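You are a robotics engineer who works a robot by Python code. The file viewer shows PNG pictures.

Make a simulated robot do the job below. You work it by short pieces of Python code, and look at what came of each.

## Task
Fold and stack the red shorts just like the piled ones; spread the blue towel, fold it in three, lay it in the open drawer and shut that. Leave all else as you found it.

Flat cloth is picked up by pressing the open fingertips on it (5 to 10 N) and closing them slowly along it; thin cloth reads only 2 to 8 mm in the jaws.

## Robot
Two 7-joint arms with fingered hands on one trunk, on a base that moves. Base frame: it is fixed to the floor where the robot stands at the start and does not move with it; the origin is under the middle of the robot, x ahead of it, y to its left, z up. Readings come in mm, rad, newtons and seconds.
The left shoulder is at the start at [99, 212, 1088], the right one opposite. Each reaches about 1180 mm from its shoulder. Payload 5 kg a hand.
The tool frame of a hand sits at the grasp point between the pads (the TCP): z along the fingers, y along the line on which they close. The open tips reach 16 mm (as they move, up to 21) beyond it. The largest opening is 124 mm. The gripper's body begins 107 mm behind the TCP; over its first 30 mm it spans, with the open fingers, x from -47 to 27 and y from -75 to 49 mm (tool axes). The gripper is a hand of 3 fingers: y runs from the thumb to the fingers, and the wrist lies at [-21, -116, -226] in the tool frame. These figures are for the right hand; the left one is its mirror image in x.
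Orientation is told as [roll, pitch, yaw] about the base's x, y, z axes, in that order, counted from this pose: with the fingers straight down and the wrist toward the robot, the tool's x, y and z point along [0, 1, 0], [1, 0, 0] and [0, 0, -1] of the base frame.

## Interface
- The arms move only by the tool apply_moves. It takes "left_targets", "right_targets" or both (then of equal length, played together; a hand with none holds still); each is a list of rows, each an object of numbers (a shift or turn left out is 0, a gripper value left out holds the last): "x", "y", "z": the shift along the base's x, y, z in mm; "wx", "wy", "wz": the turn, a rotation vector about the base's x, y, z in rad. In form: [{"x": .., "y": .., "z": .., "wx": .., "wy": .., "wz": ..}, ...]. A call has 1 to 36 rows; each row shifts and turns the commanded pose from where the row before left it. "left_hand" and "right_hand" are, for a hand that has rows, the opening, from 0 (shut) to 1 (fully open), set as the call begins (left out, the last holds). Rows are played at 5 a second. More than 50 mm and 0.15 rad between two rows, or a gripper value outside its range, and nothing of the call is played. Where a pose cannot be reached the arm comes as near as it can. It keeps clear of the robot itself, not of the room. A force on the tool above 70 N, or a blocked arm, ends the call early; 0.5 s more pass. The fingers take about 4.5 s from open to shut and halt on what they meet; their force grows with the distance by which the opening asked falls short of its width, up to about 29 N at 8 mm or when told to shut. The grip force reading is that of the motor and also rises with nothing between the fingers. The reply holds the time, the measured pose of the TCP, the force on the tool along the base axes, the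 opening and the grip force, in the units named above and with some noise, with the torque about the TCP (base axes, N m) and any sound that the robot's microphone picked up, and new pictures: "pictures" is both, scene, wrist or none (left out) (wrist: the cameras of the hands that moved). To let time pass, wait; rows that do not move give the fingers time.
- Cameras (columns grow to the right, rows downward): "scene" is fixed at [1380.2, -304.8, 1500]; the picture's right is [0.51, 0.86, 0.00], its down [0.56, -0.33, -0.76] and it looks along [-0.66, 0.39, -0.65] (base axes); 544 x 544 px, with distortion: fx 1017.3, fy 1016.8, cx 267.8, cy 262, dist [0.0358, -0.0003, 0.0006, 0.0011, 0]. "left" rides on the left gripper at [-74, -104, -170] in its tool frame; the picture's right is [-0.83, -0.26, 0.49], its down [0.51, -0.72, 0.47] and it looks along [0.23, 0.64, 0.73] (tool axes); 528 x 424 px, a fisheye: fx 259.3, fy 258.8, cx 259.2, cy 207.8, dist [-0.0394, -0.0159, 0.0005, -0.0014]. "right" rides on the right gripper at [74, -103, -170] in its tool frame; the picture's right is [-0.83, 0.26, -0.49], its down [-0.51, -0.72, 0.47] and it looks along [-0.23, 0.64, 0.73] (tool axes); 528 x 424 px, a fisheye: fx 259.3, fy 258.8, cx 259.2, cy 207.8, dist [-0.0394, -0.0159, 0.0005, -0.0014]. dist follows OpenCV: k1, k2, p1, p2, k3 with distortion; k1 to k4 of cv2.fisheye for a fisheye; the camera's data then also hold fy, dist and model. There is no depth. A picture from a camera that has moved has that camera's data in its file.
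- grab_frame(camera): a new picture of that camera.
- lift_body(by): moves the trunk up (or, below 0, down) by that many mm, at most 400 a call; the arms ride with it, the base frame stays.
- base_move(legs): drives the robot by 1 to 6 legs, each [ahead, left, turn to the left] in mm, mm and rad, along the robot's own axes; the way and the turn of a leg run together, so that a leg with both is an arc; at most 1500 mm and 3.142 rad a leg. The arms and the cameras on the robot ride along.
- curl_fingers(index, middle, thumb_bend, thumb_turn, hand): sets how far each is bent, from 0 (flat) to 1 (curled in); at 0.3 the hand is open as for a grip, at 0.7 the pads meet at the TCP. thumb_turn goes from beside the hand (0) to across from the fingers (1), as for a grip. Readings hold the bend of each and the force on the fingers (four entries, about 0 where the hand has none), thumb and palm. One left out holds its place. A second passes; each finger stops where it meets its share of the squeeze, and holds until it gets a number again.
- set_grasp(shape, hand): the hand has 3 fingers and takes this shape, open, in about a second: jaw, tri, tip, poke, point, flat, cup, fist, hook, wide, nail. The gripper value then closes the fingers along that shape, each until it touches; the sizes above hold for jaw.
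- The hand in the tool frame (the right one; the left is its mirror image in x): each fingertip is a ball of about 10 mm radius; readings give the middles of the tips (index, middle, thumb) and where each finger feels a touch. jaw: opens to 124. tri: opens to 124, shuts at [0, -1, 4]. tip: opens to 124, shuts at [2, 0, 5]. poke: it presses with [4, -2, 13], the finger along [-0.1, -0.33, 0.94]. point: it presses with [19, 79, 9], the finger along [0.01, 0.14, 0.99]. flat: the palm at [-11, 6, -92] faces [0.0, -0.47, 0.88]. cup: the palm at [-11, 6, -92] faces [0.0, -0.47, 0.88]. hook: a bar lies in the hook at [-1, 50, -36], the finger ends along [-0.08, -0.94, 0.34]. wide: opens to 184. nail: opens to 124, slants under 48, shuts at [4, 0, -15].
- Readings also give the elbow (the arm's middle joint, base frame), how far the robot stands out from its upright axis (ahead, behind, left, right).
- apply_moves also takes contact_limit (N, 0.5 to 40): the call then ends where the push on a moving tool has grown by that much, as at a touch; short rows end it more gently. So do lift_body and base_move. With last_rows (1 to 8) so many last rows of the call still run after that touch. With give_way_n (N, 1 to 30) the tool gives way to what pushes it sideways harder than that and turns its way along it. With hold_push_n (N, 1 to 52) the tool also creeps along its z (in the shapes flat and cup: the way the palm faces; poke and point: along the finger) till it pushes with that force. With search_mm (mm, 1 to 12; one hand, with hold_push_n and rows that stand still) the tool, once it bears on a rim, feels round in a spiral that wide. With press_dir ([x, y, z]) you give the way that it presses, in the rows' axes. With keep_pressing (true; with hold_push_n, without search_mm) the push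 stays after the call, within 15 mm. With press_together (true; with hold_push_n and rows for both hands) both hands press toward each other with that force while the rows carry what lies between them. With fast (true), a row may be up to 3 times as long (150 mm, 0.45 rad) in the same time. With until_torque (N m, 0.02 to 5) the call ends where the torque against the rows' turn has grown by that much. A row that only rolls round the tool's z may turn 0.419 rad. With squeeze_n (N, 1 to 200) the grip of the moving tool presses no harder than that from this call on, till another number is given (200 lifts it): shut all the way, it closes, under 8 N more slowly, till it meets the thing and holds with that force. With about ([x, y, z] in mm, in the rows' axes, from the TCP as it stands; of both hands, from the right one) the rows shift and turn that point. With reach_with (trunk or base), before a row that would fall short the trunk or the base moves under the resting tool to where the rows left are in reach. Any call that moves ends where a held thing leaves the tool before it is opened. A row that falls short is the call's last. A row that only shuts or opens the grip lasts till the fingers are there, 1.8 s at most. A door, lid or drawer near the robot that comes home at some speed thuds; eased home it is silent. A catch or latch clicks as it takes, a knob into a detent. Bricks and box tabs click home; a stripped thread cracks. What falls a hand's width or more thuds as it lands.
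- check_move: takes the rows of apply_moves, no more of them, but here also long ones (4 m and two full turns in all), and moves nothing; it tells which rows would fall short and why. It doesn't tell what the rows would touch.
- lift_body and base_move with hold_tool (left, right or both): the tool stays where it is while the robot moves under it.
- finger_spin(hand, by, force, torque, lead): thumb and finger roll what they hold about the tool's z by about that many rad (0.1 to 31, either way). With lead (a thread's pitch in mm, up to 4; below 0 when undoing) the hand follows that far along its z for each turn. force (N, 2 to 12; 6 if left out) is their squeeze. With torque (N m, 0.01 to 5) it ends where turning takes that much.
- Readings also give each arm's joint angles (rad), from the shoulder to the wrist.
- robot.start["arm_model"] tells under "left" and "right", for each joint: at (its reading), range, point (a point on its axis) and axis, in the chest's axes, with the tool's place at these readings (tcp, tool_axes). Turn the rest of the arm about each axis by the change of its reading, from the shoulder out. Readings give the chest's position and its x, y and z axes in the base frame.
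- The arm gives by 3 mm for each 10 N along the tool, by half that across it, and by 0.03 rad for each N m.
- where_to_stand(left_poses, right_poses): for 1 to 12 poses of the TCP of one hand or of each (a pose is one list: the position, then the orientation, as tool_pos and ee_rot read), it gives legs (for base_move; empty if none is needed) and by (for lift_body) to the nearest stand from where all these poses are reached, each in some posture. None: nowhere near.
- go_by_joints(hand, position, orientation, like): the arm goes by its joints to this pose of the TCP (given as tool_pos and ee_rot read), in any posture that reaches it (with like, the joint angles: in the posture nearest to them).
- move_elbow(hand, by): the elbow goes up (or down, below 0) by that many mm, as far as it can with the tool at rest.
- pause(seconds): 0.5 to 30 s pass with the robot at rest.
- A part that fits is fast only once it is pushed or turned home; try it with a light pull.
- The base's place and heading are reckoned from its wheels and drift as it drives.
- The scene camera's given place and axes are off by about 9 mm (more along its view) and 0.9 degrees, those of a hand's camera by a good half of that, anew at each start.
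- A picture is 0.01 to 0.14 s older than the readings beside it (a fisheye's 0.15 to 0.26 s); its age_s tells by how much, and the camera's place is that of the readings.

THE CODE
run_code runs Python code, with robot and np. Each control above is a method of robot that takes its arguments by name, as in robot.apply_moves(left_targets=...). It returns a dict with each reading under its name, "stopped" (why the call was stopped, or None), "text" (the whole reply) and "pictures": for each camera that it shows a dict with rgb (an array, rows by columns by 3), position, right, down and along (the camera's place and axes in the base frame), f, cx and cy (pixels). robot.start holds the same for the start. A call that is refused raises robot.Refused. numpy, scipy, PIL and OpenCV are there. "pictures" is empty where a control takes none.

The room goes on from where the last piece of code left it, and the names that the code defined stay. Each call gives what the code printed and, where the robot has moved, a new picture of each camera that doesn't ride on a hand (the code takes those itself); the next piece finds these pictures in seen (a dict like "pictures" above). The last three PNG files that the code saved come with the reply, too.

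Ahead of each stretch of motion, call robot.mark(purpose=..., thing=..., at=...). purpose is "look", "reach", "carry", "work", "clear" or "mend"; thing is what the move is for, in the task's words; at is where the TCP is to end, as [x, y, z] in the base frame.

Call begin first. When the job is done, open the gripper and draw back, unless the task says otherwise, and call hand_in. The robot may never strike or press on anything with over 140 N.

Request:
begin()

```text
The code runs in /workdir/runs/start0.
clock: 0.0
left_tool_pos: [762.9, 270.4, 818.3]
left_ee_rot: [-0.002, -0.005, 0.0]
left_force: [0.0, 0.0, 0.0]
left_moment: [0.0, 0.0, 0.0]
left_finger_gap: 123.5
left_grip_force: 0.1
left_shape: jaw
left_bend: [0.3, 0.3, 0.3, 0.97]
left_finger forces: [0.1, 0.1, 0.0, 0.0, 0.0, 0.0]
left_fingertips: [[-9.4, 71.5, 3.6], [16.1, 70.5, 5.3], [-0.5, -71.9, 2.5]]
left_joint angles: [1.248, 0.695, -0.374, 2.009, 0.627, -1.656, 0.557]
left_elbow: [344.1, 507.9, 801.1]
right_tool_pos: [645.6, -254.7, 860.2]
right_ee_rot: [-0.007, -0.007, -0.002]
right_force: [0.0, 0.0, 0.0]
right_moment: [0.0, 0.0, 0.0]
right_finger_gap: 123.7
right_grip_force: 0.0
right_shape: jaw
right_bend: [0.3, 0.3, 0.3, 0.97]
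right_finger forces: [0.0, 0.1, 0.0, 0.0, 0.0, 0.0]
right_fingertips: [[8.6, 71.9, 3.9], [-16.2, 72.2, 5.5], [0.0, -72.2, 1.4]]
right_joint angles: [1.34, 1.007, -0.565, 2.321, -2.304, 1.644, -2.238]
right_elbow: [299.1, -605.9, 902.0]
trunk travel left (down, up): [-277.0, 287.0]
robot x, y, heading: [-2.1, 0.4, 0.0]
stands out: [860.0, 300.0, 600.0, 700.0]
chest position: [82.3, 0.2, 1099.9]
chest axes: [[0.8083, 0.0, -0.5887], [0.0, 1.0, 0.0], [0.5887, 0.0, 0.8083]]
at 0 s; pictures: scene
```

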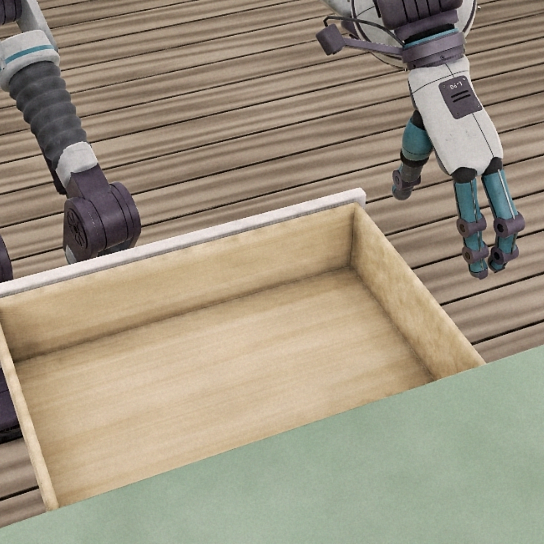

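```python
import numpy as np, cv2
from PIL import Image
print(robot.start.keys())
for k,v in robot.start.items():
    if k not in ('pictures','text'): print(k, v)
def save(p,name,s=2):
    im=Image.fromarray(p['rgb']); im=im.resize((im.width*s,im.height*s),Image.LANCZOS); im.save(name)
r=robot.grab_frame(camera='left'); print(r.keys()); 
L=r['pictures']['left']; print({k:v for k,v in L.items() if k!='rgb'})
R=robot.grab_frame(camera='right')['pictures']['right']; print({k:v for k,v in R.items() if k!='rgb'})
S=robot.grab_frame(camera='scene')['pictures']['scene']; print({k:v for k,v in S.items() if k!='rgb'})
save(L,'l.png');save(R,'r.png');save(S,'s.png')
```

```text
dict_keys(['stopped', 'text', 'clock', 'left_tool_pos', 'left_ee_rot', 'left_force', 'left_moment', 'left_finger_gap', 'left_grip_force', 'left_shape', 'left_bend', 'left_finger forces', 'left_fingertips', 'left_joint angles', 'left_elbow', 'right_tool_pos', 'right_ee_rot', 'right_force', 'right_moment', 'right_finger_gap', 'right_grip_force', 'right_shape', 'right_bend', 'right_finger forces', 'right_fingertips', 'right_joint angles', 'right_elbow', 'trunk travel left (down, up)', 'robot x, y, heading', 'stands out', 'chest position', 'chest axes', 'pictures', 'arm_model'])
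stopped None
clock 0.0
left_tool_pos [762.9, 270.4, 818.3]
left_ee_rot [-0.002, -0.005, 0.0]
left_force [0.0, 0.0, 0.0]
left_moment [0.0, 0.0, 0.0]
left_finger_gap 123.5
left_grip_force 0.1
left_shape jaw
left_bend [0.3, 0.3, 0.3, 0.97]
left_finger forces [0.1, 0.1, 0.0, 0.0, 0.0, 0.0]
left_fingertips [[-9.4, 71.5, 3.6], [16.1, 70.5, 5.3], [-0.5, -71.9, 2.5]]
left_joint angles [1.248, 0.695, -0.374, 2.009, 0.627, -1.656, 0.557]
left_elbow [344.1, 507.9, 801.1]
right_tool_pos [645.6, -254.7, 860.2]
right_ee_rot [-0.007, -0.007, -0.002]
right_force [0.0, 0.0, 0.0]
right_moment [0.0, 0.0, 0.0]
right_finger_gap 123.7
right_grip_force 0.0
right_shape jaw
right_bend [0.3, 0.3, 0.3, 0.97]
right_finger forces [0.0, 0.1, 0.0, 0.0, 0.0, 0.0]
right_fingertips [[8.6, 71.9, 3.9], [-16.2, 72.2, 5.5], [0.0, -72.2, 1.4]]
right_joint angles [1.34, 1.007, -0.565, 2.321, -2.304, 1.644, -2.238]
right_elbow [299.1, -605.9, 902.0]
trunk travel left (down, up) [-277.0, 287.0]
robot x, y, heading [-2.1, 0.4, 0.0]
stands out [860.0, 300.0, 600.0, 700.0]
chest position [82.3, 0.2, 1099.9]
chest axes [[0.8083, 0.0, -0.5887], [0.0, 1.0, 0.0], [0.5887, 0.0, 0.8083]]
arm_model {'left': {'at': [1.24756, 0.69482, -0.37402, 2.0094, 0.62745, -1.65632, 0.55746], 'range': [[-1.15192, 2.96706], [-0.40143, 2.56563], [-2.56563, 2.56563], [0.03491, 2.51327], [-2.86234, 2.86234], [-2.00713, 2.00713], [-3.00197, 3.00197]], 'point': [[20.0, 127.9, 0.0], [20.0, 211.7, 0.0], [124.5, 303.6, -35.0], [387.1, 507.9, -87.7], [441.1, 450.1, 34.8], [488.9, 292.2, 285.7], [541.6, 292.1, 269.9]], 'axis': [[0.0, -1.0, 0.0], [0.3176, 0.0, 0.9482], [-0.7284, -0.6402, 0.244], [0.4491, -0.7151, -0.5357], [-0.1591, 0.526, -0.8355], [-0.1526, -0.8492, -0.5056], [-0.9582, 0.0019, 0.2859]], 'slides': [False, False, False, False, False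, False, False], 'tcp': [715.9, 270.3, 172.8], 'tool_axes': [[0.0015, 1.0, -0.0017], [0.805, -0.0002, 0.5932], [0.5932, -0.0023, -0.805]]}, 'right': {'at': [1.34041, 1.00775, -0.56618, 2.32059, -2.30471, 1.64427, -2.23751], 'range': [[-1.15192, 2.96706], [-0.40143, 2.56563], [-2.56563, 2.56563], [0.03491, 2.51327], [-2.86234, 2.86234], [-2.00713, 2.00713], [-3.00197, 3.00197]], 'point': [[20.0, -128.0, 0.0], [20.0, -211.7, 0.0], [94.6, -333.1, -17.5], [291.4, -606.0, -32.5], [336.1, -510.2, 67.8], [369.2, -274.2, 250.6], [421.9, -274.6, 234.9]], 'axis': [[0.0, -1.0, 0.0], [-0.2284, 0.0, -0.9736], [0.5197, -0.8456, -0.1219], [-0.5723, -0.4505, 0.6852], [0.1101, 0.7858, 0.6085], [-0.2201, 0.6163, -0.7561], [0.9585, -0.0071, -0.2849]], 'slides': [False, False, False, False, False, False, False], 'tcp': [596.4, -254.7, 137.8], 'tool_axes': [[0.0061, 1.0, -0.0046], [0.8044, -0.0021, 0.5941], [0.5941, -0.0073, -0.8044]]}}
dict_keys(['stopped', 'text', 'taken', 'pictures'])
{'position': array([658.8, 196.1, 988.1]), 'right': array([-0.2593, -0.8315, -0.4913]), 'down': array([-0.7182,  0.5061, -0.4775]), 'along': array([ 0.6457,  0.229 , -0.7285]), 'f': 259.3, 'cx': 259.2, 'cy': 207.8, 'fy': 258.8, 'dist': array([-0.0394, -0.0159,  0.0005, -0.0014]), 'model': 'fisheye', 'age_s': 0.202}
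{'position': array([ 540.9, -179.4, 1030.7]), 'right': array([ 0.2558, -0.8269,  0.5008]), 'down': array([-0.7194, -0.5089, -0.4727]), 'along': array([ 0.6457, -0.2394, -0.725 ]), 'f': 259.3, 'cx': 259.2, 'cy': 207.8, 'fy': 258.8, 'dist': array([-0.0394, -0.0159,  0.0005, -0.0014]), 'model': 'fisheye', 'age_s': 0.216}
{'position': array([1380.2, -304.8, 1500. ]), 'right': array([0.5123, 0.8588, 0.    ]), 'down': array([ 0.5552, -0.3312, -0.7629]), 'along': array([-0.6552,  0.3908, -0.6465]), 'f': 1017.3, 'cx': 267.8, 'cy': 262.0, 'fy': 1016.8, 'dist': array([ 0.0358, -0.0003,  0.0006,  0.0011,  0.    ]), 'model': 'radial', 'age_s': 0.087}
at 0 s; pictures: l.png, r.png, s.png
```

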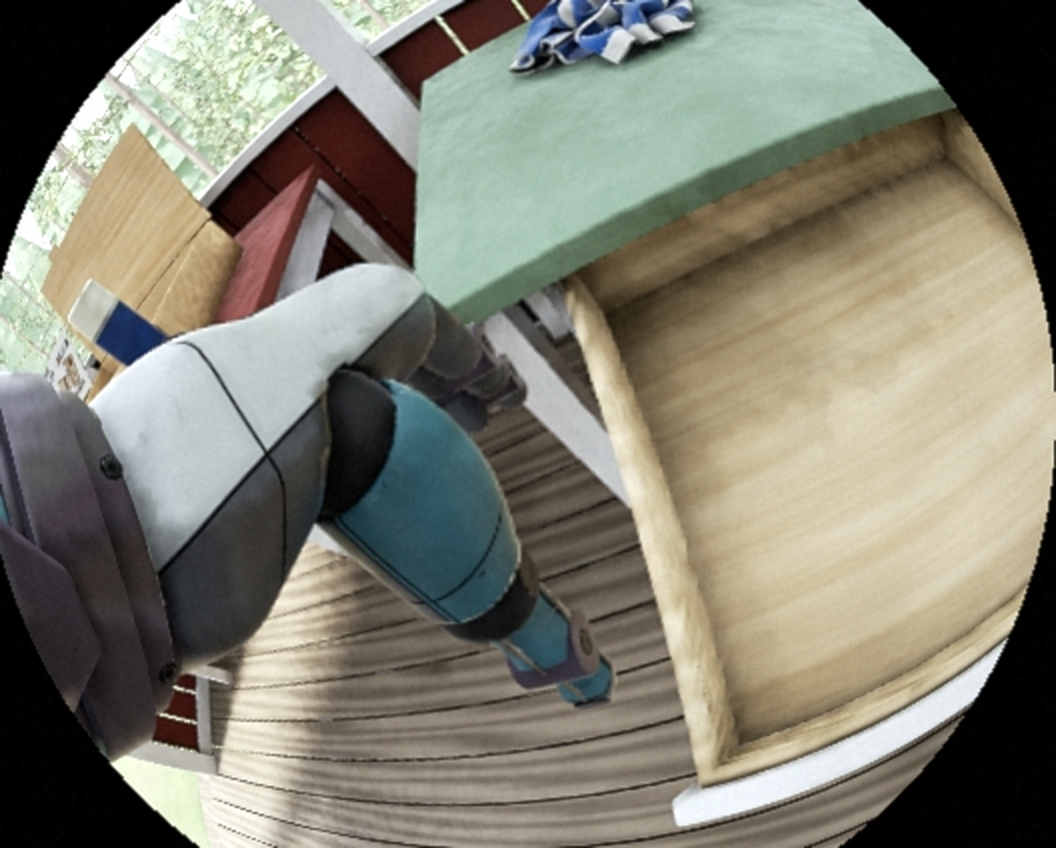

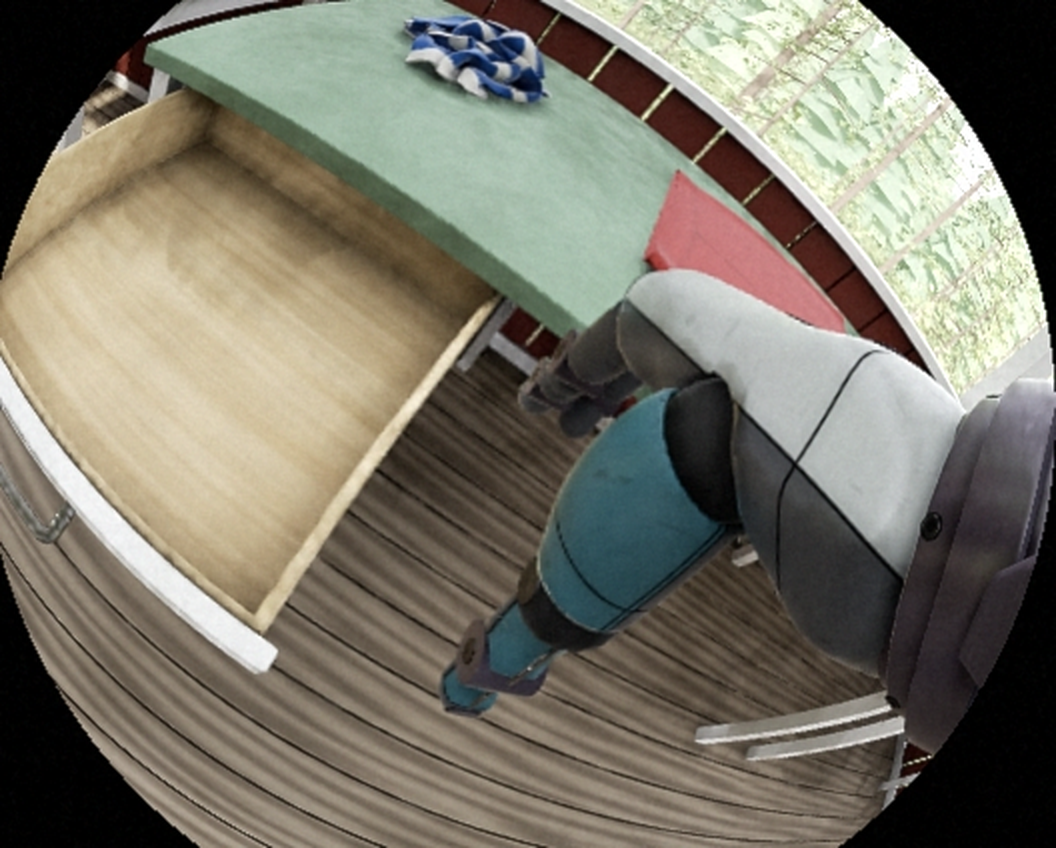

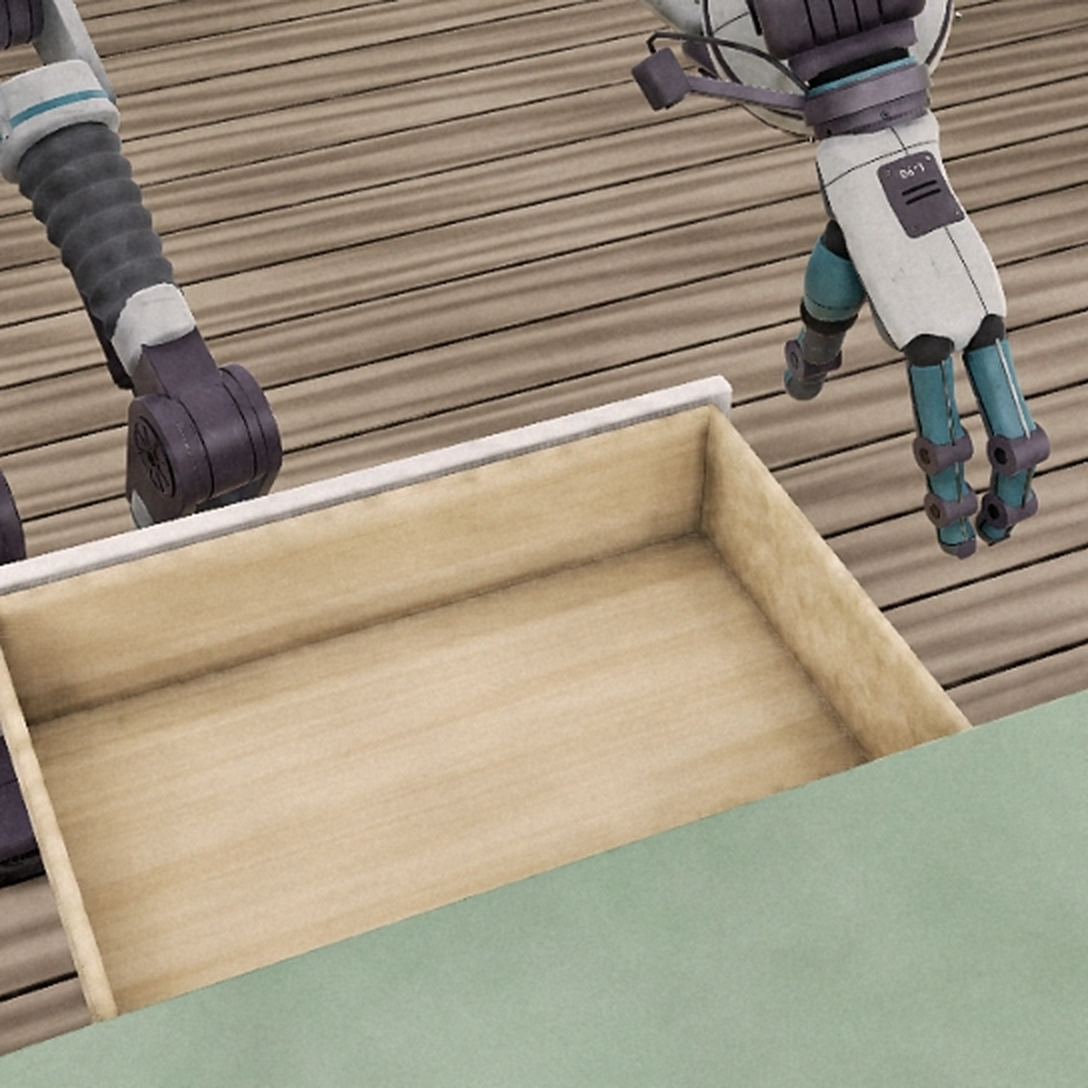

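```python
from scipy.spatial.transform import Rotation as Rot
def axes(p): return np.array([p['right'],p['down'],p['along']],float)
def K_(p): return np.array([[p['f'],0,p['cx']],[0,p.get('fy',p['f']),p['cy']],[0,0,1.]])
def ray(p,u,v):
    x=(u-p['cx'])/p['f']; y=(v-p['cy'])/p['fy']
    if p['model']=='fisheye':
        td=np.hypot(x,y); k=p['dist']; t=td
        for i in range(20):
            f=t*(1+k[0]*t**2+k[1]*t**4+k[2]*t**6+k[3]*t**8)-td
            df=1+3*k[0]*t**2+5*k[1]*t**4+7*k[2]*t**6+9*k[3]*t**8
            t-=f/df
        s=np.sin(t)/max(td,1e-9)
        d=np.array([x*s,y*s,np.cos(t)])
    else:
        q=cv2.undistortPoints(np.array([[[u,v]]],float),K_(p),np.array(p['dist']))[0,0]
        d=np.array([q[0],q[1],1.])
    d=axes(p).T@d
    return d/np.linalg.norm(d)
def proj(p,P):
    P=np.asarray(P,float); sh=P.shape[:-1]
    c=(P.reshape(-1,3)-p['position'])@axes(p).T
    k=p['dist']
    if p['model']=='fisheye':
        r=np.hypot(c[:,0],c[:,1]); t=np.arctan2(r,c[:,2])
        td=t*(1+k[0]*t**2+k[1]*t**4+k[2]*t**6+k[3]*t**8)
        s=td/np.maximum(r,1e-9)
        u=p['f']*c[:,0]*s+p['cx']; v=p['fy']*c[:,1]*s+p['cy']
        bad=t>1.35
    else:
        x=c[:,0]/c[:,2]; y=c[:,1]/c[:,2]; r2=x*x+y*y
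        g=1+k[0]*r2+k[1]*r2*r2+k[4]*r2**3
        u=p['f']*(x*g+2*k[2]*x*y+k[3]*(r2+2*x*x))+p['cx']; v=p['fy']*(y*g+k[2]*(r2+2*y*y)+2*k[3]*x*y)+p['cy']
        bad=c[:,2]<=0
    u[bad]=-1e4; v[bad]=-1e4
    return np.stack([u,v],-1).reshape(sh+(2,))
def onz(p,u,v,z):
    d=ray(p,u,v); o=np.array(p['position']); return o+d*(z-o[2])/d[2]
def tri(*obs):
    A=np.zeros((3,3));b=np.zeros(3)
    for p,u,v in obs:
        d=ray(p,u,v); M=np.eye(3)-np.outer(d,d); A+=M; b+=M@p['position']
    X=np.linalg.solve(A,b)
    res=[np.linalg.norm(np.cross(X-p['position'],ray(p,u,v))) for p,u,v in obs]
    return X.round(1),np.round(res,1)
from PIL import ImageDraw
def ortho(p,z,x0,x1,y0,y1,s=1.0,name=None,grid=100,pts=None):
    # picture up = +x, picture left = +y
    H=int((x1-x0)*s);W=int((y1-y0)*s)
    xs=x1-(np.arange(H)+.5)/s; ys=y1-(np.arange(W)+.5)/s
    P=np.stack(np.broadcast_arrays(xs[:,None],ys[None,:],np.float64(z)),-1)
    uv=proj(p,P).astype(np.float32)
    img=cv2.remap(p['rgb'],uv[...,0],uv[...,1],cv2.INTER_CUBIC)
    if name:
        im=Image.fromarray(img); d=ImageDraw.Draw(im,'RGBA')
        if grid:
            for x in np.arange(np.ceil(x0/grid)*grid,x1,grid):
                d.line([(0,(x1-x)*s),(W,(x1-x)*s)],fill=(255,255,0,90)); d.text((2,(x1-x)*s),str(int(x)),fill=(0,0,0,255))
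            for y in np.arange(np.ceil(y0/grid)*grid,y1,grid):
                d.line([((y1-y)*s,0),((y1-y)*s,H)],fill=(255,255,0,90)); d.text(((y1-y)*s+2,2),str(int(y)),fill=(0,0,0,255))
        if pts is not None:
            for q in pts:
                a,b=(y1-q[1])*s,(x1-q[0])*s; d.ellipse([a-4,b-4,a+4,b+4],outline=(255,0,255,255),width=2)
        im.save(name)
    return img
L0,R0,S0=L,R,S
print('table near-left corner top', tri((L,458/2,305/2),(R,147/2,48/2)))
print('drawer front left top', tri((L,677/2,822/2),(S,722/2,378/2)))
print('drawer inner front left top', tri((L,728/2,752/2),(S,708/2,408/2)))
print('towel', tri((L,615/2,62/2),(R,408/2,62/2)), tri((L,512/2,70/2),(R,405/2,25/2)))
```

```text
table near-left corner top (array([901.9, 260.6, 816.8]), array([5.2, 5.2]))
drawer front left top (array([631.9, 253.5, 819.5]), array([9., 9.]))
drawer inner front left top (array([650.9, 230.3, 820.5]), array([9.3, 9.3]))
towel (array([1146.4,   33.4,  807. ]), array([4.6, 4.6])) (array([1269.2,  111.4,  817. ]), array([6.1, 6.1]))
at 0 s; pictures: none, as the robot has not moved
```

```python
a=ortho(L0,810,400,1700,-1200,600,0.6,'ol.png')
b=ortho(R0,810,400,1700,-1200,600,0.6,'or.png')
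c=ortho(S0,810,400,1700,-1200,600,0.6,'os.png')
```

```text
at 0 s; pictures: ol.png, or.png, os.png
```

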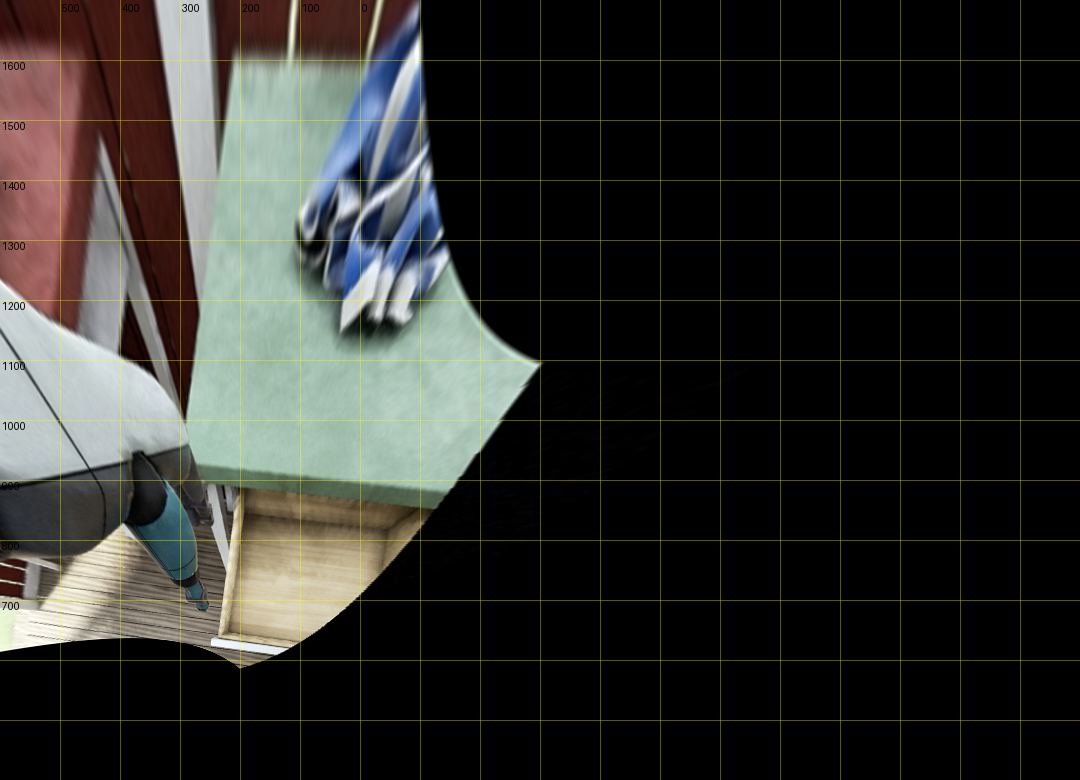

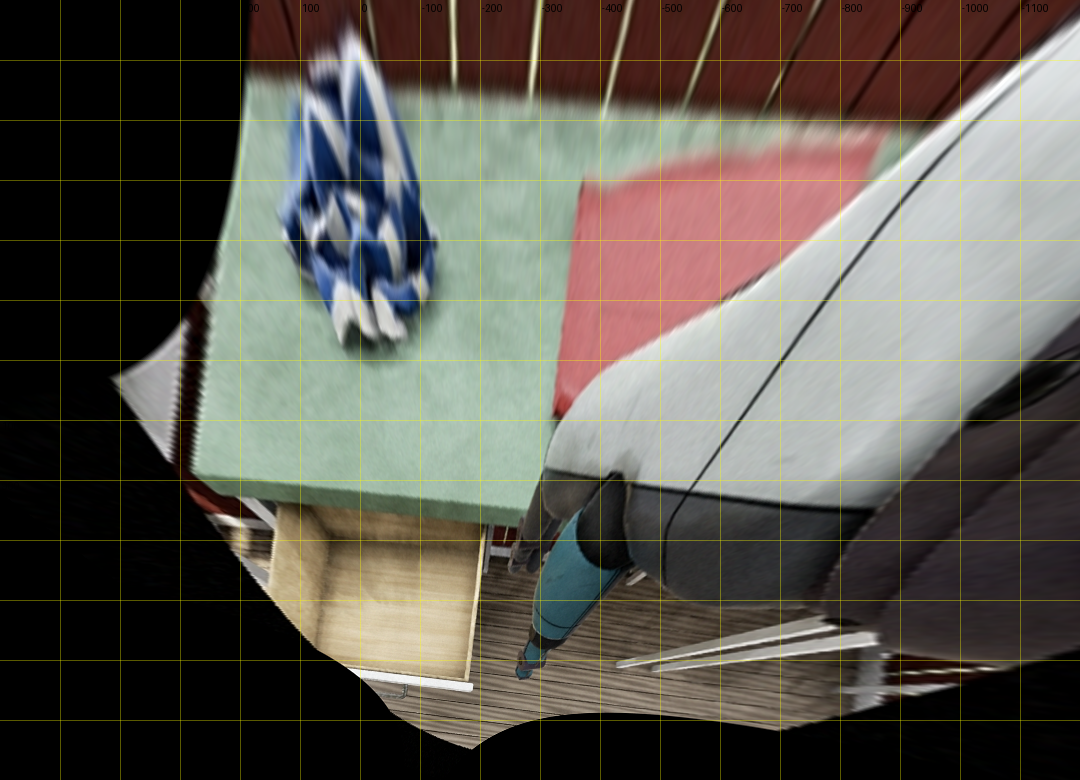

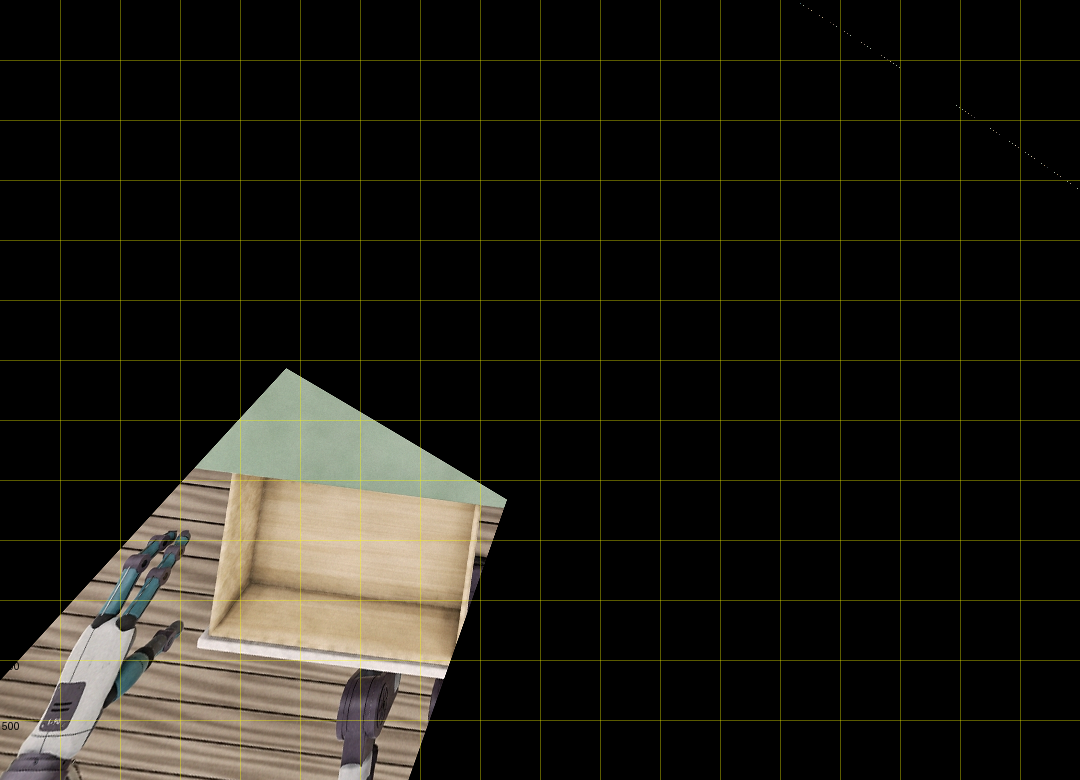

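```python
R00=np.array([[0,1,0],[1,0,0],[0,0,-1.]]).T
def Rm(rpy): return Rot.from_euler('xyz',rpy).as_matrix()
ST={}
def upd(r,show=True):
    global last
    last=r
    for k,v in r.items():
        if k not in ('pictures','text'): ST[k]=v
    if show:
        print('t',r.get('clock'),'stopped:',r.get('stopped'))
        for h in ('left','right'):
            if h+'_tool_pos' in r:
                print(' ',h,r[h+'_tool_pos'],r[h+'_ee_rot'],'F',r[h+'_force'],'gap',r[h+'_finger_gap'],'grip',r[h+'_grip_force'],'elb',r.get(h+'_elbow'))
    return r
def snap(cam): return robot.grab_frame(camera=cam)['pictures'][cam]
robot.mark(purpose='reach',thing='red shorts',at=[645,-255,1100])
r=upd(robot.lift_body(by=240)); print(r['text'])
L1=snap('left');R1=snap('right');save(L1,'l.png');save(R1,'r.png')
```

```text
t 3.5 stopped: None
  left [763.7, 270.4, 1056.4] [-0.004, -0.003, -0.002] F [0.5, 0.3, -0.2] gap 123.5 grip 0.0 elb [320.1, 473.0, 1043.2]
  right [647.0, -255.2, 1098.6] [-0.009, -0.005, -0.002] F [0.3, 0.0, -0.3] gap 123.7 grip 0.1 elb [270.0, -611.0, 1200.1]
clock: 3.5
left_tool_pos: [763.7, 270.4, 1056.4]
left_ee_rot: [-0.004, -0.003, -0.002]
left_force: [0.5, 0.3, -0.2]
left_moment: [-0.06, 0.06, -0.04]
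left_finger_gap: 123.5
left_grip_force: 0.0
left_shape: jaw
left_bend: [0.3, 0.3, 0.3, 0.97]
left_finger forces: [0.0, 0.1, 0.0, 0.1, 0.0, 0.0]
left_fingertips: [[-9.4, 71.5, 3.6], [16.1, 70.5, 5.3], [-0.5, -71.9, 2.5]]
left_joint angles: [0.977, 0.606, -0.379, 1.845, 0.578, -1.62, 0.464]
left_elbow: [320.1, 473.0, 1043.2]
right_tool_pos: [647.0, -255.2, 1098.6]
right_ee_rot: [-0.009, -0.005, -0.002]
right_force: [0.3, 0.0, -0.3]
right_moment: [-0.01, 0.0, 0.0]
right_finger_gap: 123.7
right_grip_force: 0.1
right_shape: jaw
right_bend: [0.3, 0.3, 0.3, 0.97]
right_finger forces: [0.0, 0.1, 0.0, 0.1, 0.0, 0.1]
right_fingertips: [[8.6, 71.9, 3.9], [-16.2, 72.2, 5.5], [0.0, -72.2, 1.4]]
right_joint angles: [1.251, 1.044, -0.862, 2.173, -2.269, 1.496, -2.206]
right_elbow: [270.0, -611.0, 1200.1]
trunk travel left (down, up): [-517.0, 47.0]
robot x, y, heading: [-2.0, 0.4, 0.0]
stands out: [860.0, 260.0, 570.0, 700.0]
chest position: [21.7, -0.1, 1337.9]
chest axes: [[0.9573, 0.0, -0.289], [0.0, 1.0, 0.0], [0.289, 0.0, 0.9573]]
at 4 s; pictures: scene, l.png, r.png
```

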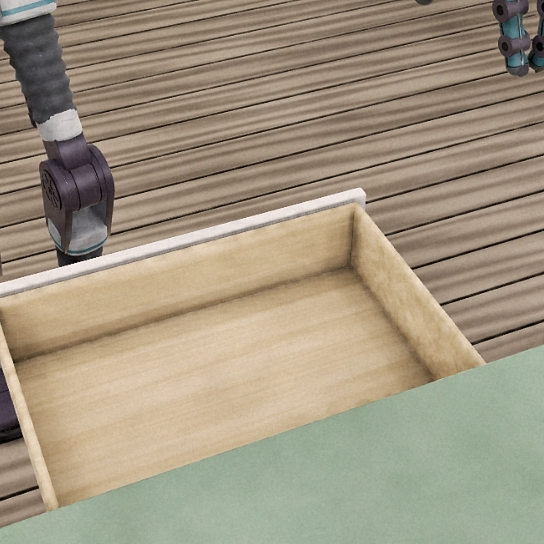

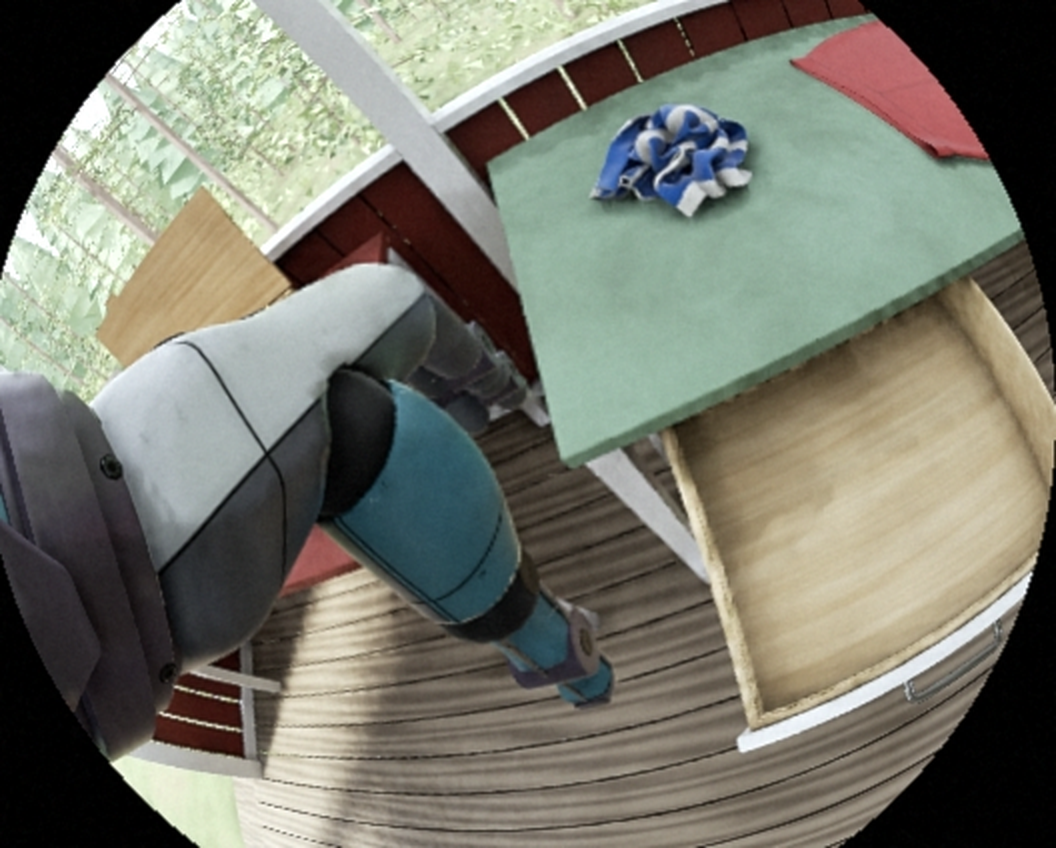

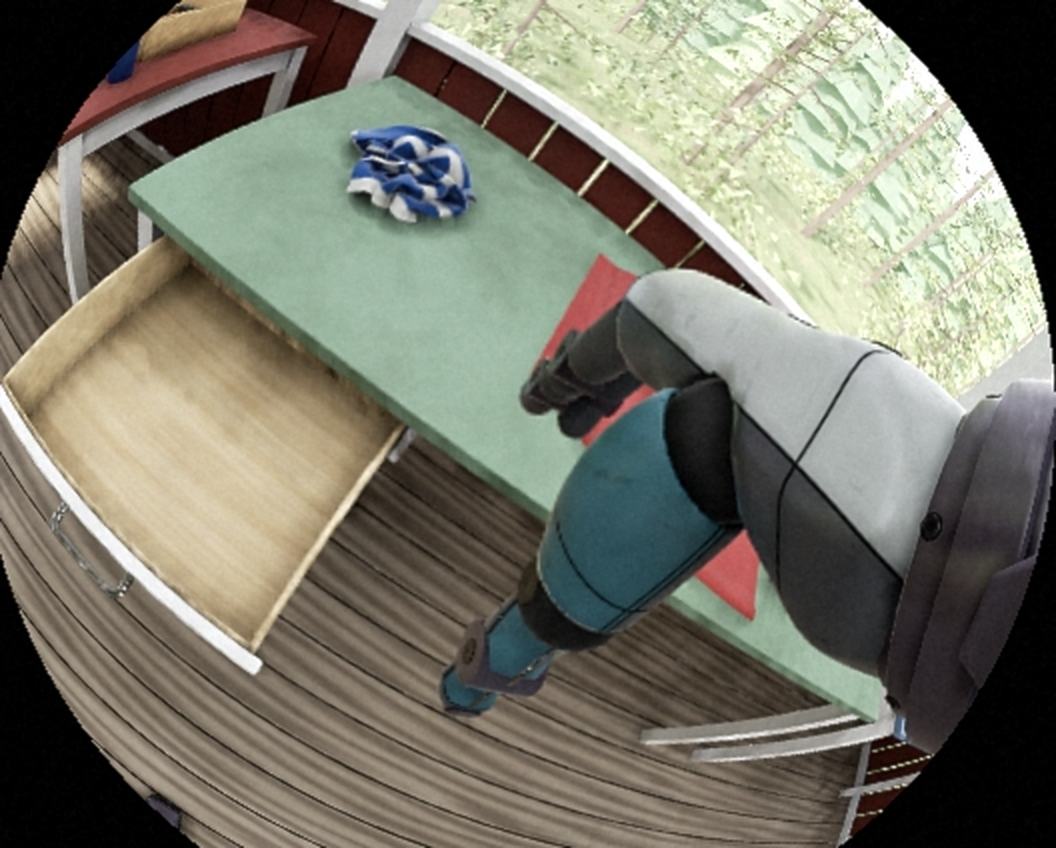

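```python
print('near-left corner top', tri((L1,563/2,458/2),(R1,130/2,188/2),(R0,147/2,48/2)))
print('far-left corner top', tri((L1,489/2,162/2),(R1,395/2,75/2),(L0,424/2,82/2)))
print('shorts far-left', tri((L1,791/2,61/2),(R1,602/2,254/2),(R0,679/2,170/2)))
print('drawer FL top', tri((L1,740/2,748/2),(L0,677/2,822/2),(S0,722/2,378/2)))
print('drawer FR top', tri((R1,260/2,668/2),(R0,272/2,660/2)))
a=ortho(L1,810,300,1700,-1700,600,0.5,'ol.png')
b=ortho(R1,810,300,1700,-1700,600,0.5,'or.png')
```

```text
near-left corner top (array([946.1, 305.5, 795. ]), array([12. ,  2.7, 10.8]))
far-left corner top (array([1623.4,  207.8,  812.4]), array([10.2,  6.8, 10. ]))
shorts far-left (array([1387.4, -375.7,  823.3]), array([11.5,  1.4, 11.7]))
drawer FL top (array([629.5, 253. , 818.1]), array([ 4. ,  7.3, 10.8]))
drawer FR top (array([ 566.6, -196.7,  628.1]), array([0.7, 0.7]))
at 4 s; pictures: ol.png, or.png
```

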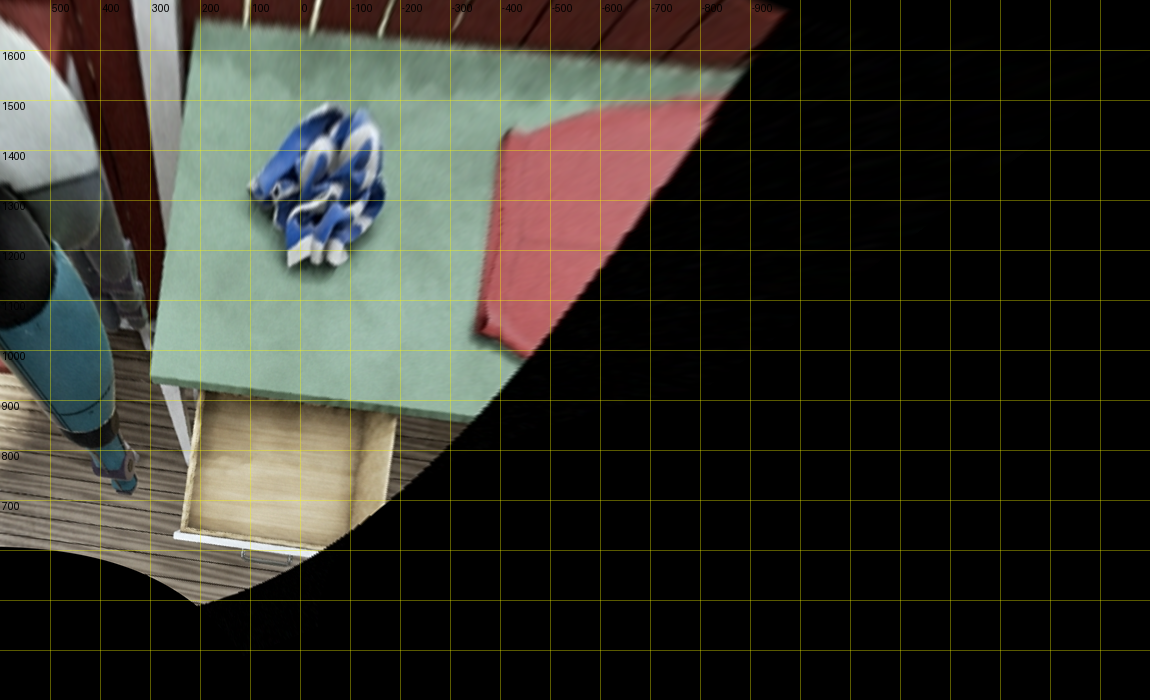

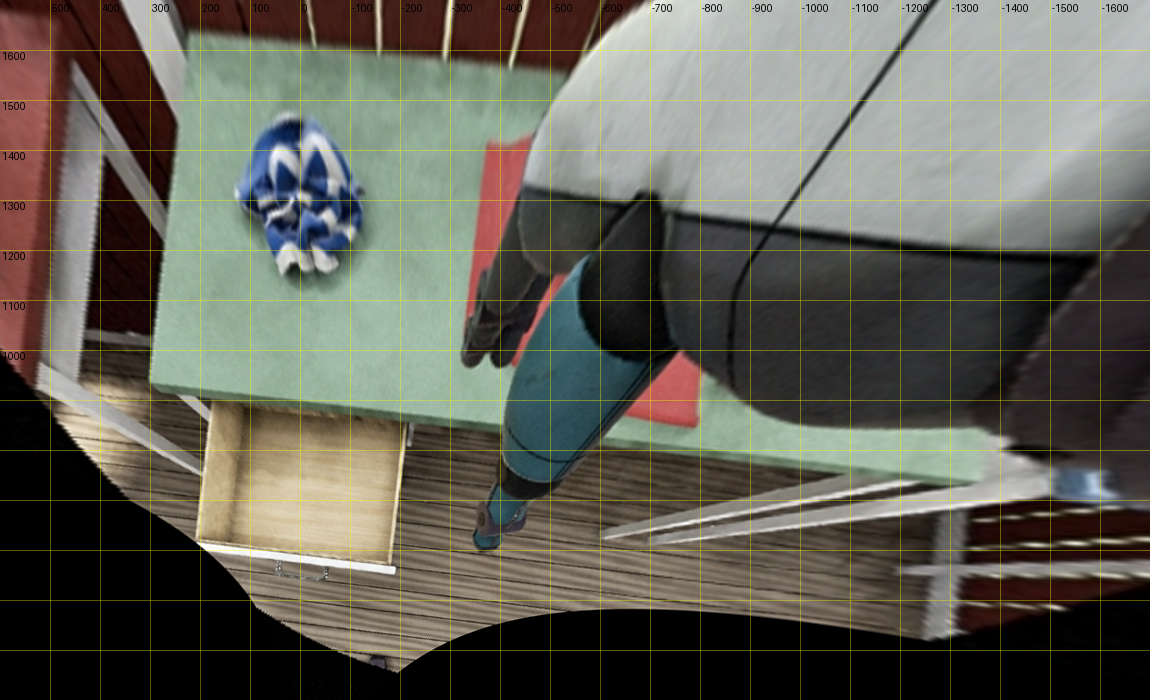

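```python
S1=snap('scene')
def ony(p,u,v,y):
    d=ray(p,u,v); o=np.array(p['position']); return o+d*(y-o[1])/d[1]
print(ony(S0,100,210,0), ony(S1,78,180,0), ony(S1,25,10,0), ony(S1,80,245,0))
print(onz(S1,8,435,0),onz(S1,8,435,100),onz(S1,2,375,250))
for pose in ([1450,-800,815,0,0,-0.117],[1400,-400,815,0,0,-0.117]):
    print(robot.where_to_stand(right_poses=[pose]))
print(robot.where_to_stand(right_poses=[[1450,-820,815,0,0,-0.117],[900,-770,815,0,0,-0.117]],left_poses=[[1400,-400,815,0,0,-0.117],[1040,-380,815,0,0,-0.117]]))
```

```text
[500.58101362   0.         804.25712962] [438.18787189   0.         807.19922489] [341.28887277   0.         979.56510106] [407.7340513    0.         688.02760946]
[ 43.22895562 -80.7678107    0.        ] [132.36035858 -95.70328999 100.        ] [136.68325315 -82.20774239 250.        ]
{'stopped': None, 'text': 'legs: [[600.0, -375.0, 0.0]]\nby: -100.0', 'legs': [[600.0, -375.0, 0.0]], 'by': -100.0, 'pictures': {}}
{'stopped': None, 'text': 'legs: [[450.0, -75.0, 0.0]]\nby: -300.0', 'legs': [[450.0, -75.0, 0.0]], 'by': -300.0, 'pictures': {}}
{'stopped': None, 'text': 'legs: [[675.0, -375.0, 0.0]]\nby: 0.0', 'legs': [[675.0, -375.0, 0.0]], 'by': 0.0, 'pictures': {}}
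at 4 s; pictures: scene
```

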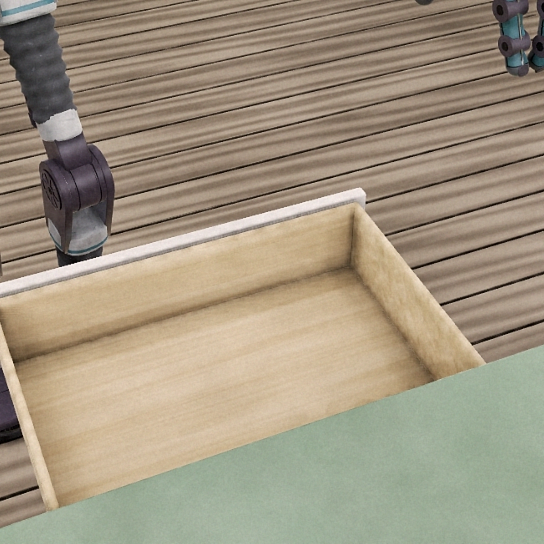

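```python
for x in (900,1000,1050,1100):
    p=np.array(ST['right_tool_pos']); d=np.array([x,-212,815])-p
    r=robot.check_move(right_targets=[dict(x=d[0],y=d[1],z=0),dict(z=d[2])]); print(x,r['text'])
am=robot.start['arm_model']['right']; P=np.array(am['point'])
print([np.linalg.norm(P[i+1]-P[i]).round() for i in range(6)], np.linalg.norm(P[3]-P[1]),np.linalg.norm(P[5]-P[3]),np.linalg.norm(np.array(am['tcp'])-P[5]))
im=Image.fromarray(R1['rgb']).crop((0,330,200,424)).resize((1000,470),Image.LANCZOS); im.save('a.png')
```

```text
900 every row is in reach
right fingertips at the last pose, as now bent (base frame): [[970.0, -203.0, 813.0], [971.0, -228.0, 812.0], [827.0, -211.0, 814.0]]
1000 every row is in reach
right fingertips at the last pose, as now bent (base frame): [[1070.0, -203.0, 813.0], [1071.0, -228.0, 812.0], [927.0, -211.0, 814.0]]
1050 right hand would fall short: row 2 (row 2: joint 7 at its end (1 is at the shoulder); short by 48.0 mm and 0.0 rad; the last pose is in reach with the trunk moved by -50.0 mm; with reach_with the robot looks for a place from which the rows are in reach)
right fingertips at the last pose, as now bent (base frame): [[1120.0, -203.0, 813.0], [1121.0, -228.0, 812.0], [977.0, -211.0, 814.0]]
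1100 right hand would fall short: row 1, 2 (row 1: joint 7 at its end (1 is at the shoulder); short by 20.0 mm and 0.0 rad; the last pose is in reach with the trunk moved by -100.0 mm; with reach_with the robot looks for a place from which the rows are in reach)
right fingertips at the last pose, as now bent (base frame): [[1170.0, -203.0, 813.0], [1171.0, -228.0, 812.0], [1027.0, -211.0, 814.0]]
[np.float64(84.0), np.float64(144.0), np.float64(337.0), np.float64(146.0), np.float64(300.0), np.float64(55.0)] 479.77776105192703 443.0459231276144 254.4089817596855
at 4 s; pictures: scene, a.png
```

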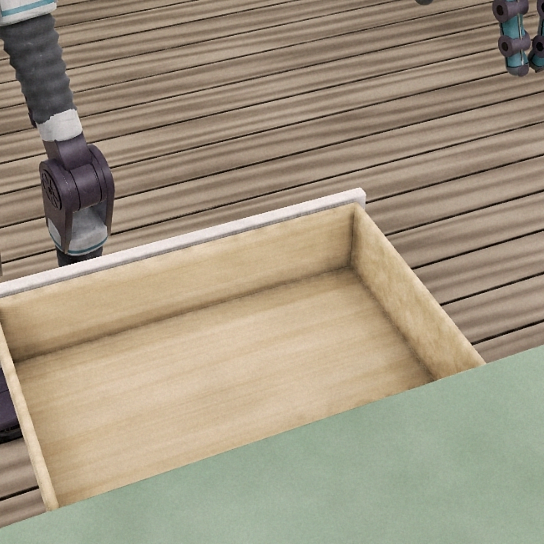

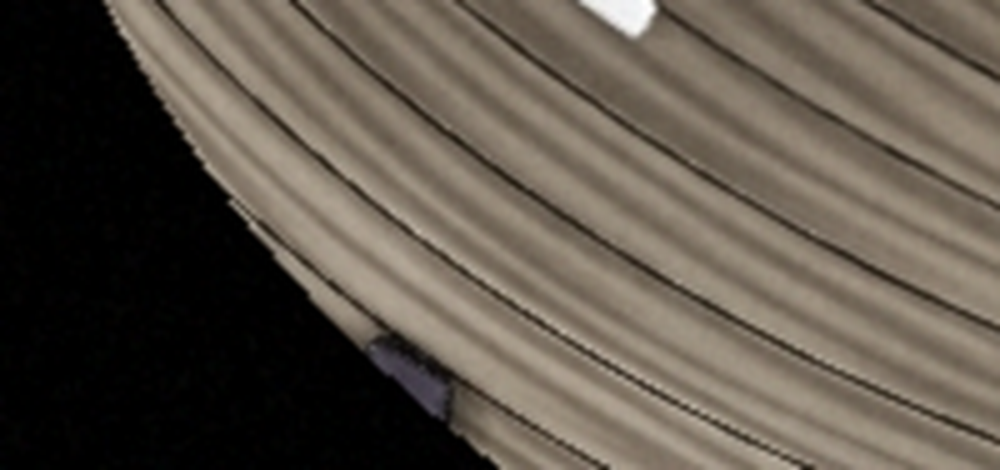

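```python
robot.mark(purpose='reach',thing='red shorts',at=[760,-990,1098])
r=upd(robot.base_move(legs=[[120,-660,-0.117]])); print(ST['robot x, y, heading'],ST['stands out'])
L2=snap('left');R2=snap('right');save(L2,'l.png');save(R2,'r.png')
```

```text
t 9.6 stopped: None
  left [877.6, -494.6, 1058.5] [-0.002, -0.005, -0.117] F [0.2, 0.0, -0.2] gap 123.5 grip 0.0 elb [460.9, -240.0, 1044.1]
  right [700.5, -1002.7, 1099.7] [-0.007, -0.007, -0.119] F [0.2, -0.3, -0.3] gap 123.7 grip 0.0 elb [285.0, -1312.0, 1200.1]
[85.6, -676.6, -0.113] [860.0, 260.0, 570.0, 700.0]
at 10 s; pictures: scene, l.png, r.png
```

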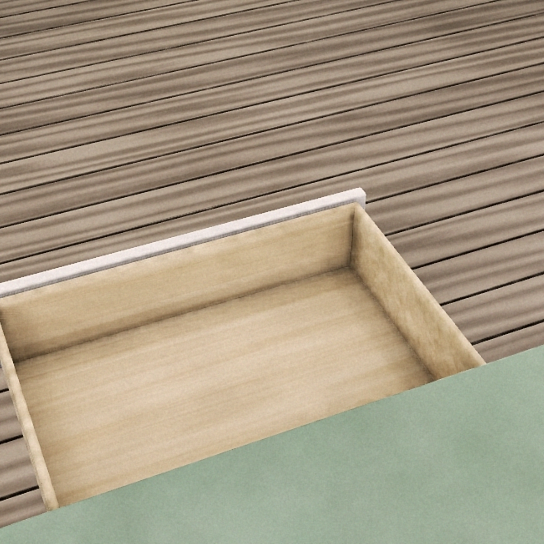

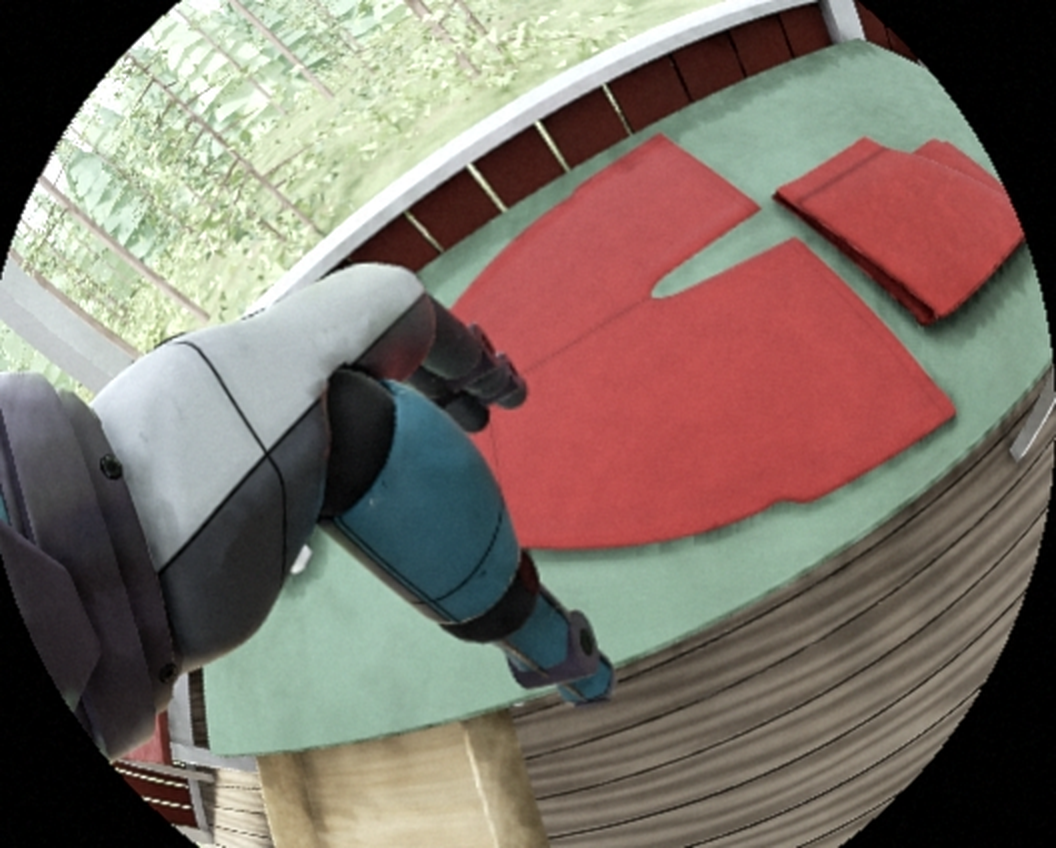

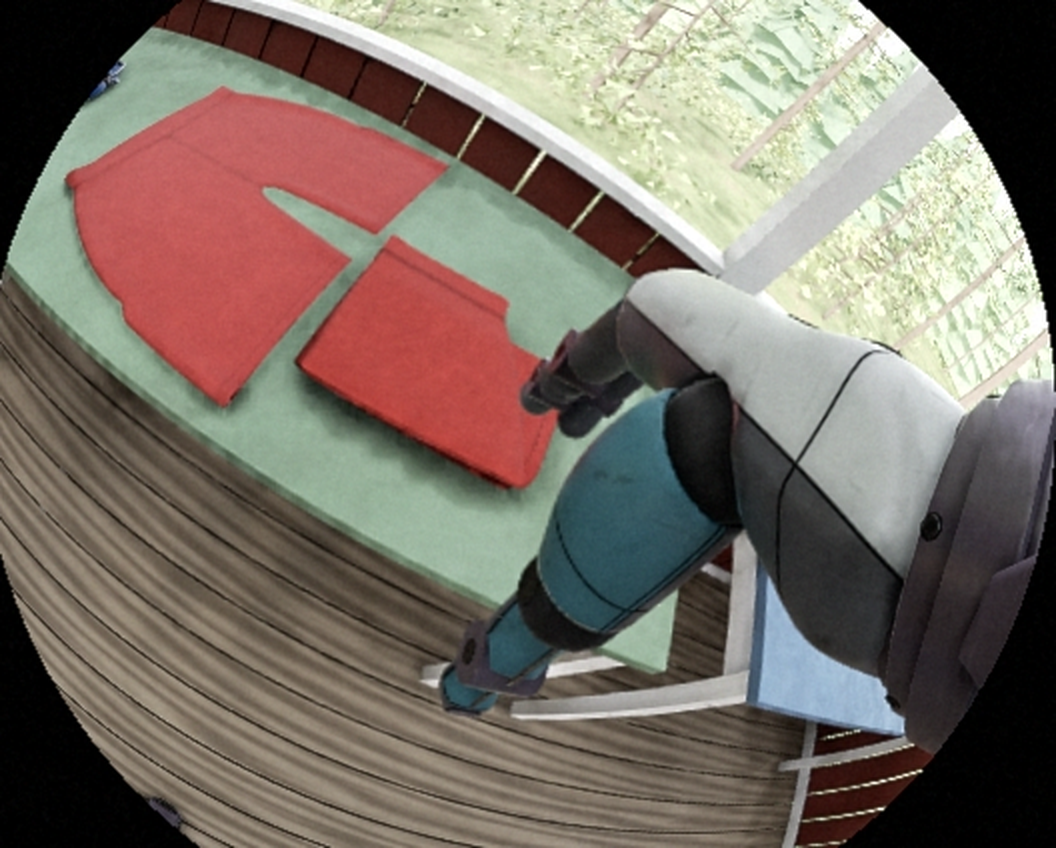

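```python
for n,a,b in [('near hem outer',(957,411),(227,406)),('near hem inner',(795,237),(351,260)),('far hem inner',(761,208),(375,235)),('far hem outer',(661,133),(449,167)),('crotch',(651,294),(262,188)),('pile far-left top',(778,190),(392,236)),('pile near-left',(932,316),(298,362)),('pile waist right',(866,138),(503,297))]:
    print(n,tri((L2,a[0]/2,a[1]/2),(R2,b[0]/2,b[1]/2)))
a=ortho(L2,800,700,1600,-1450,-250,0.9,'ol.png')
b=ortho(R2,800,700,1600,-1450,-250,0.9,'or.png')
im=Image.new('RGB',(1500,800))
im.paste(Image.fromarray(L2['rgb']).crop((378,50,528,190)).resize((750,700),Image.BICUBIC),(0,0))
im.paste(Image.fromarray(R2['rgb']).crop((140,110,290,260)).resize((750,750),Image.BICUBIC),(750,0)); im.save('a.png')
```

```text
near hem outer (array([ 839.7, -810.3,  816.6]), array([2.9, 2.9]))
near hem inner (array([1106. , -842.1,  816.1]), array([5.4, 5.4]))
far hem inner (array([1171.9, -850. ,  818. ]), array([5.8, 5.8]))
far hem outer (array([1430.8, -885.1,  824.7]), array([5.2, 5.2]))
crotch (array([1161.7, -666.7,  817.5]), array([7.1, 7.1]))
pile far-left top (array([1158.6, -873.4,  839.8]), array([5.3, 5.3]))
pile near-left (array([ 913.9, -856.5,  835.7]), array([5.4, 5.4]))
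pile waist right (array([ 1138.3, -1042.6,   849.5]), array([3.4, 3.4]))
at 10 s; pictures: ol.png, or.png, a.png
```

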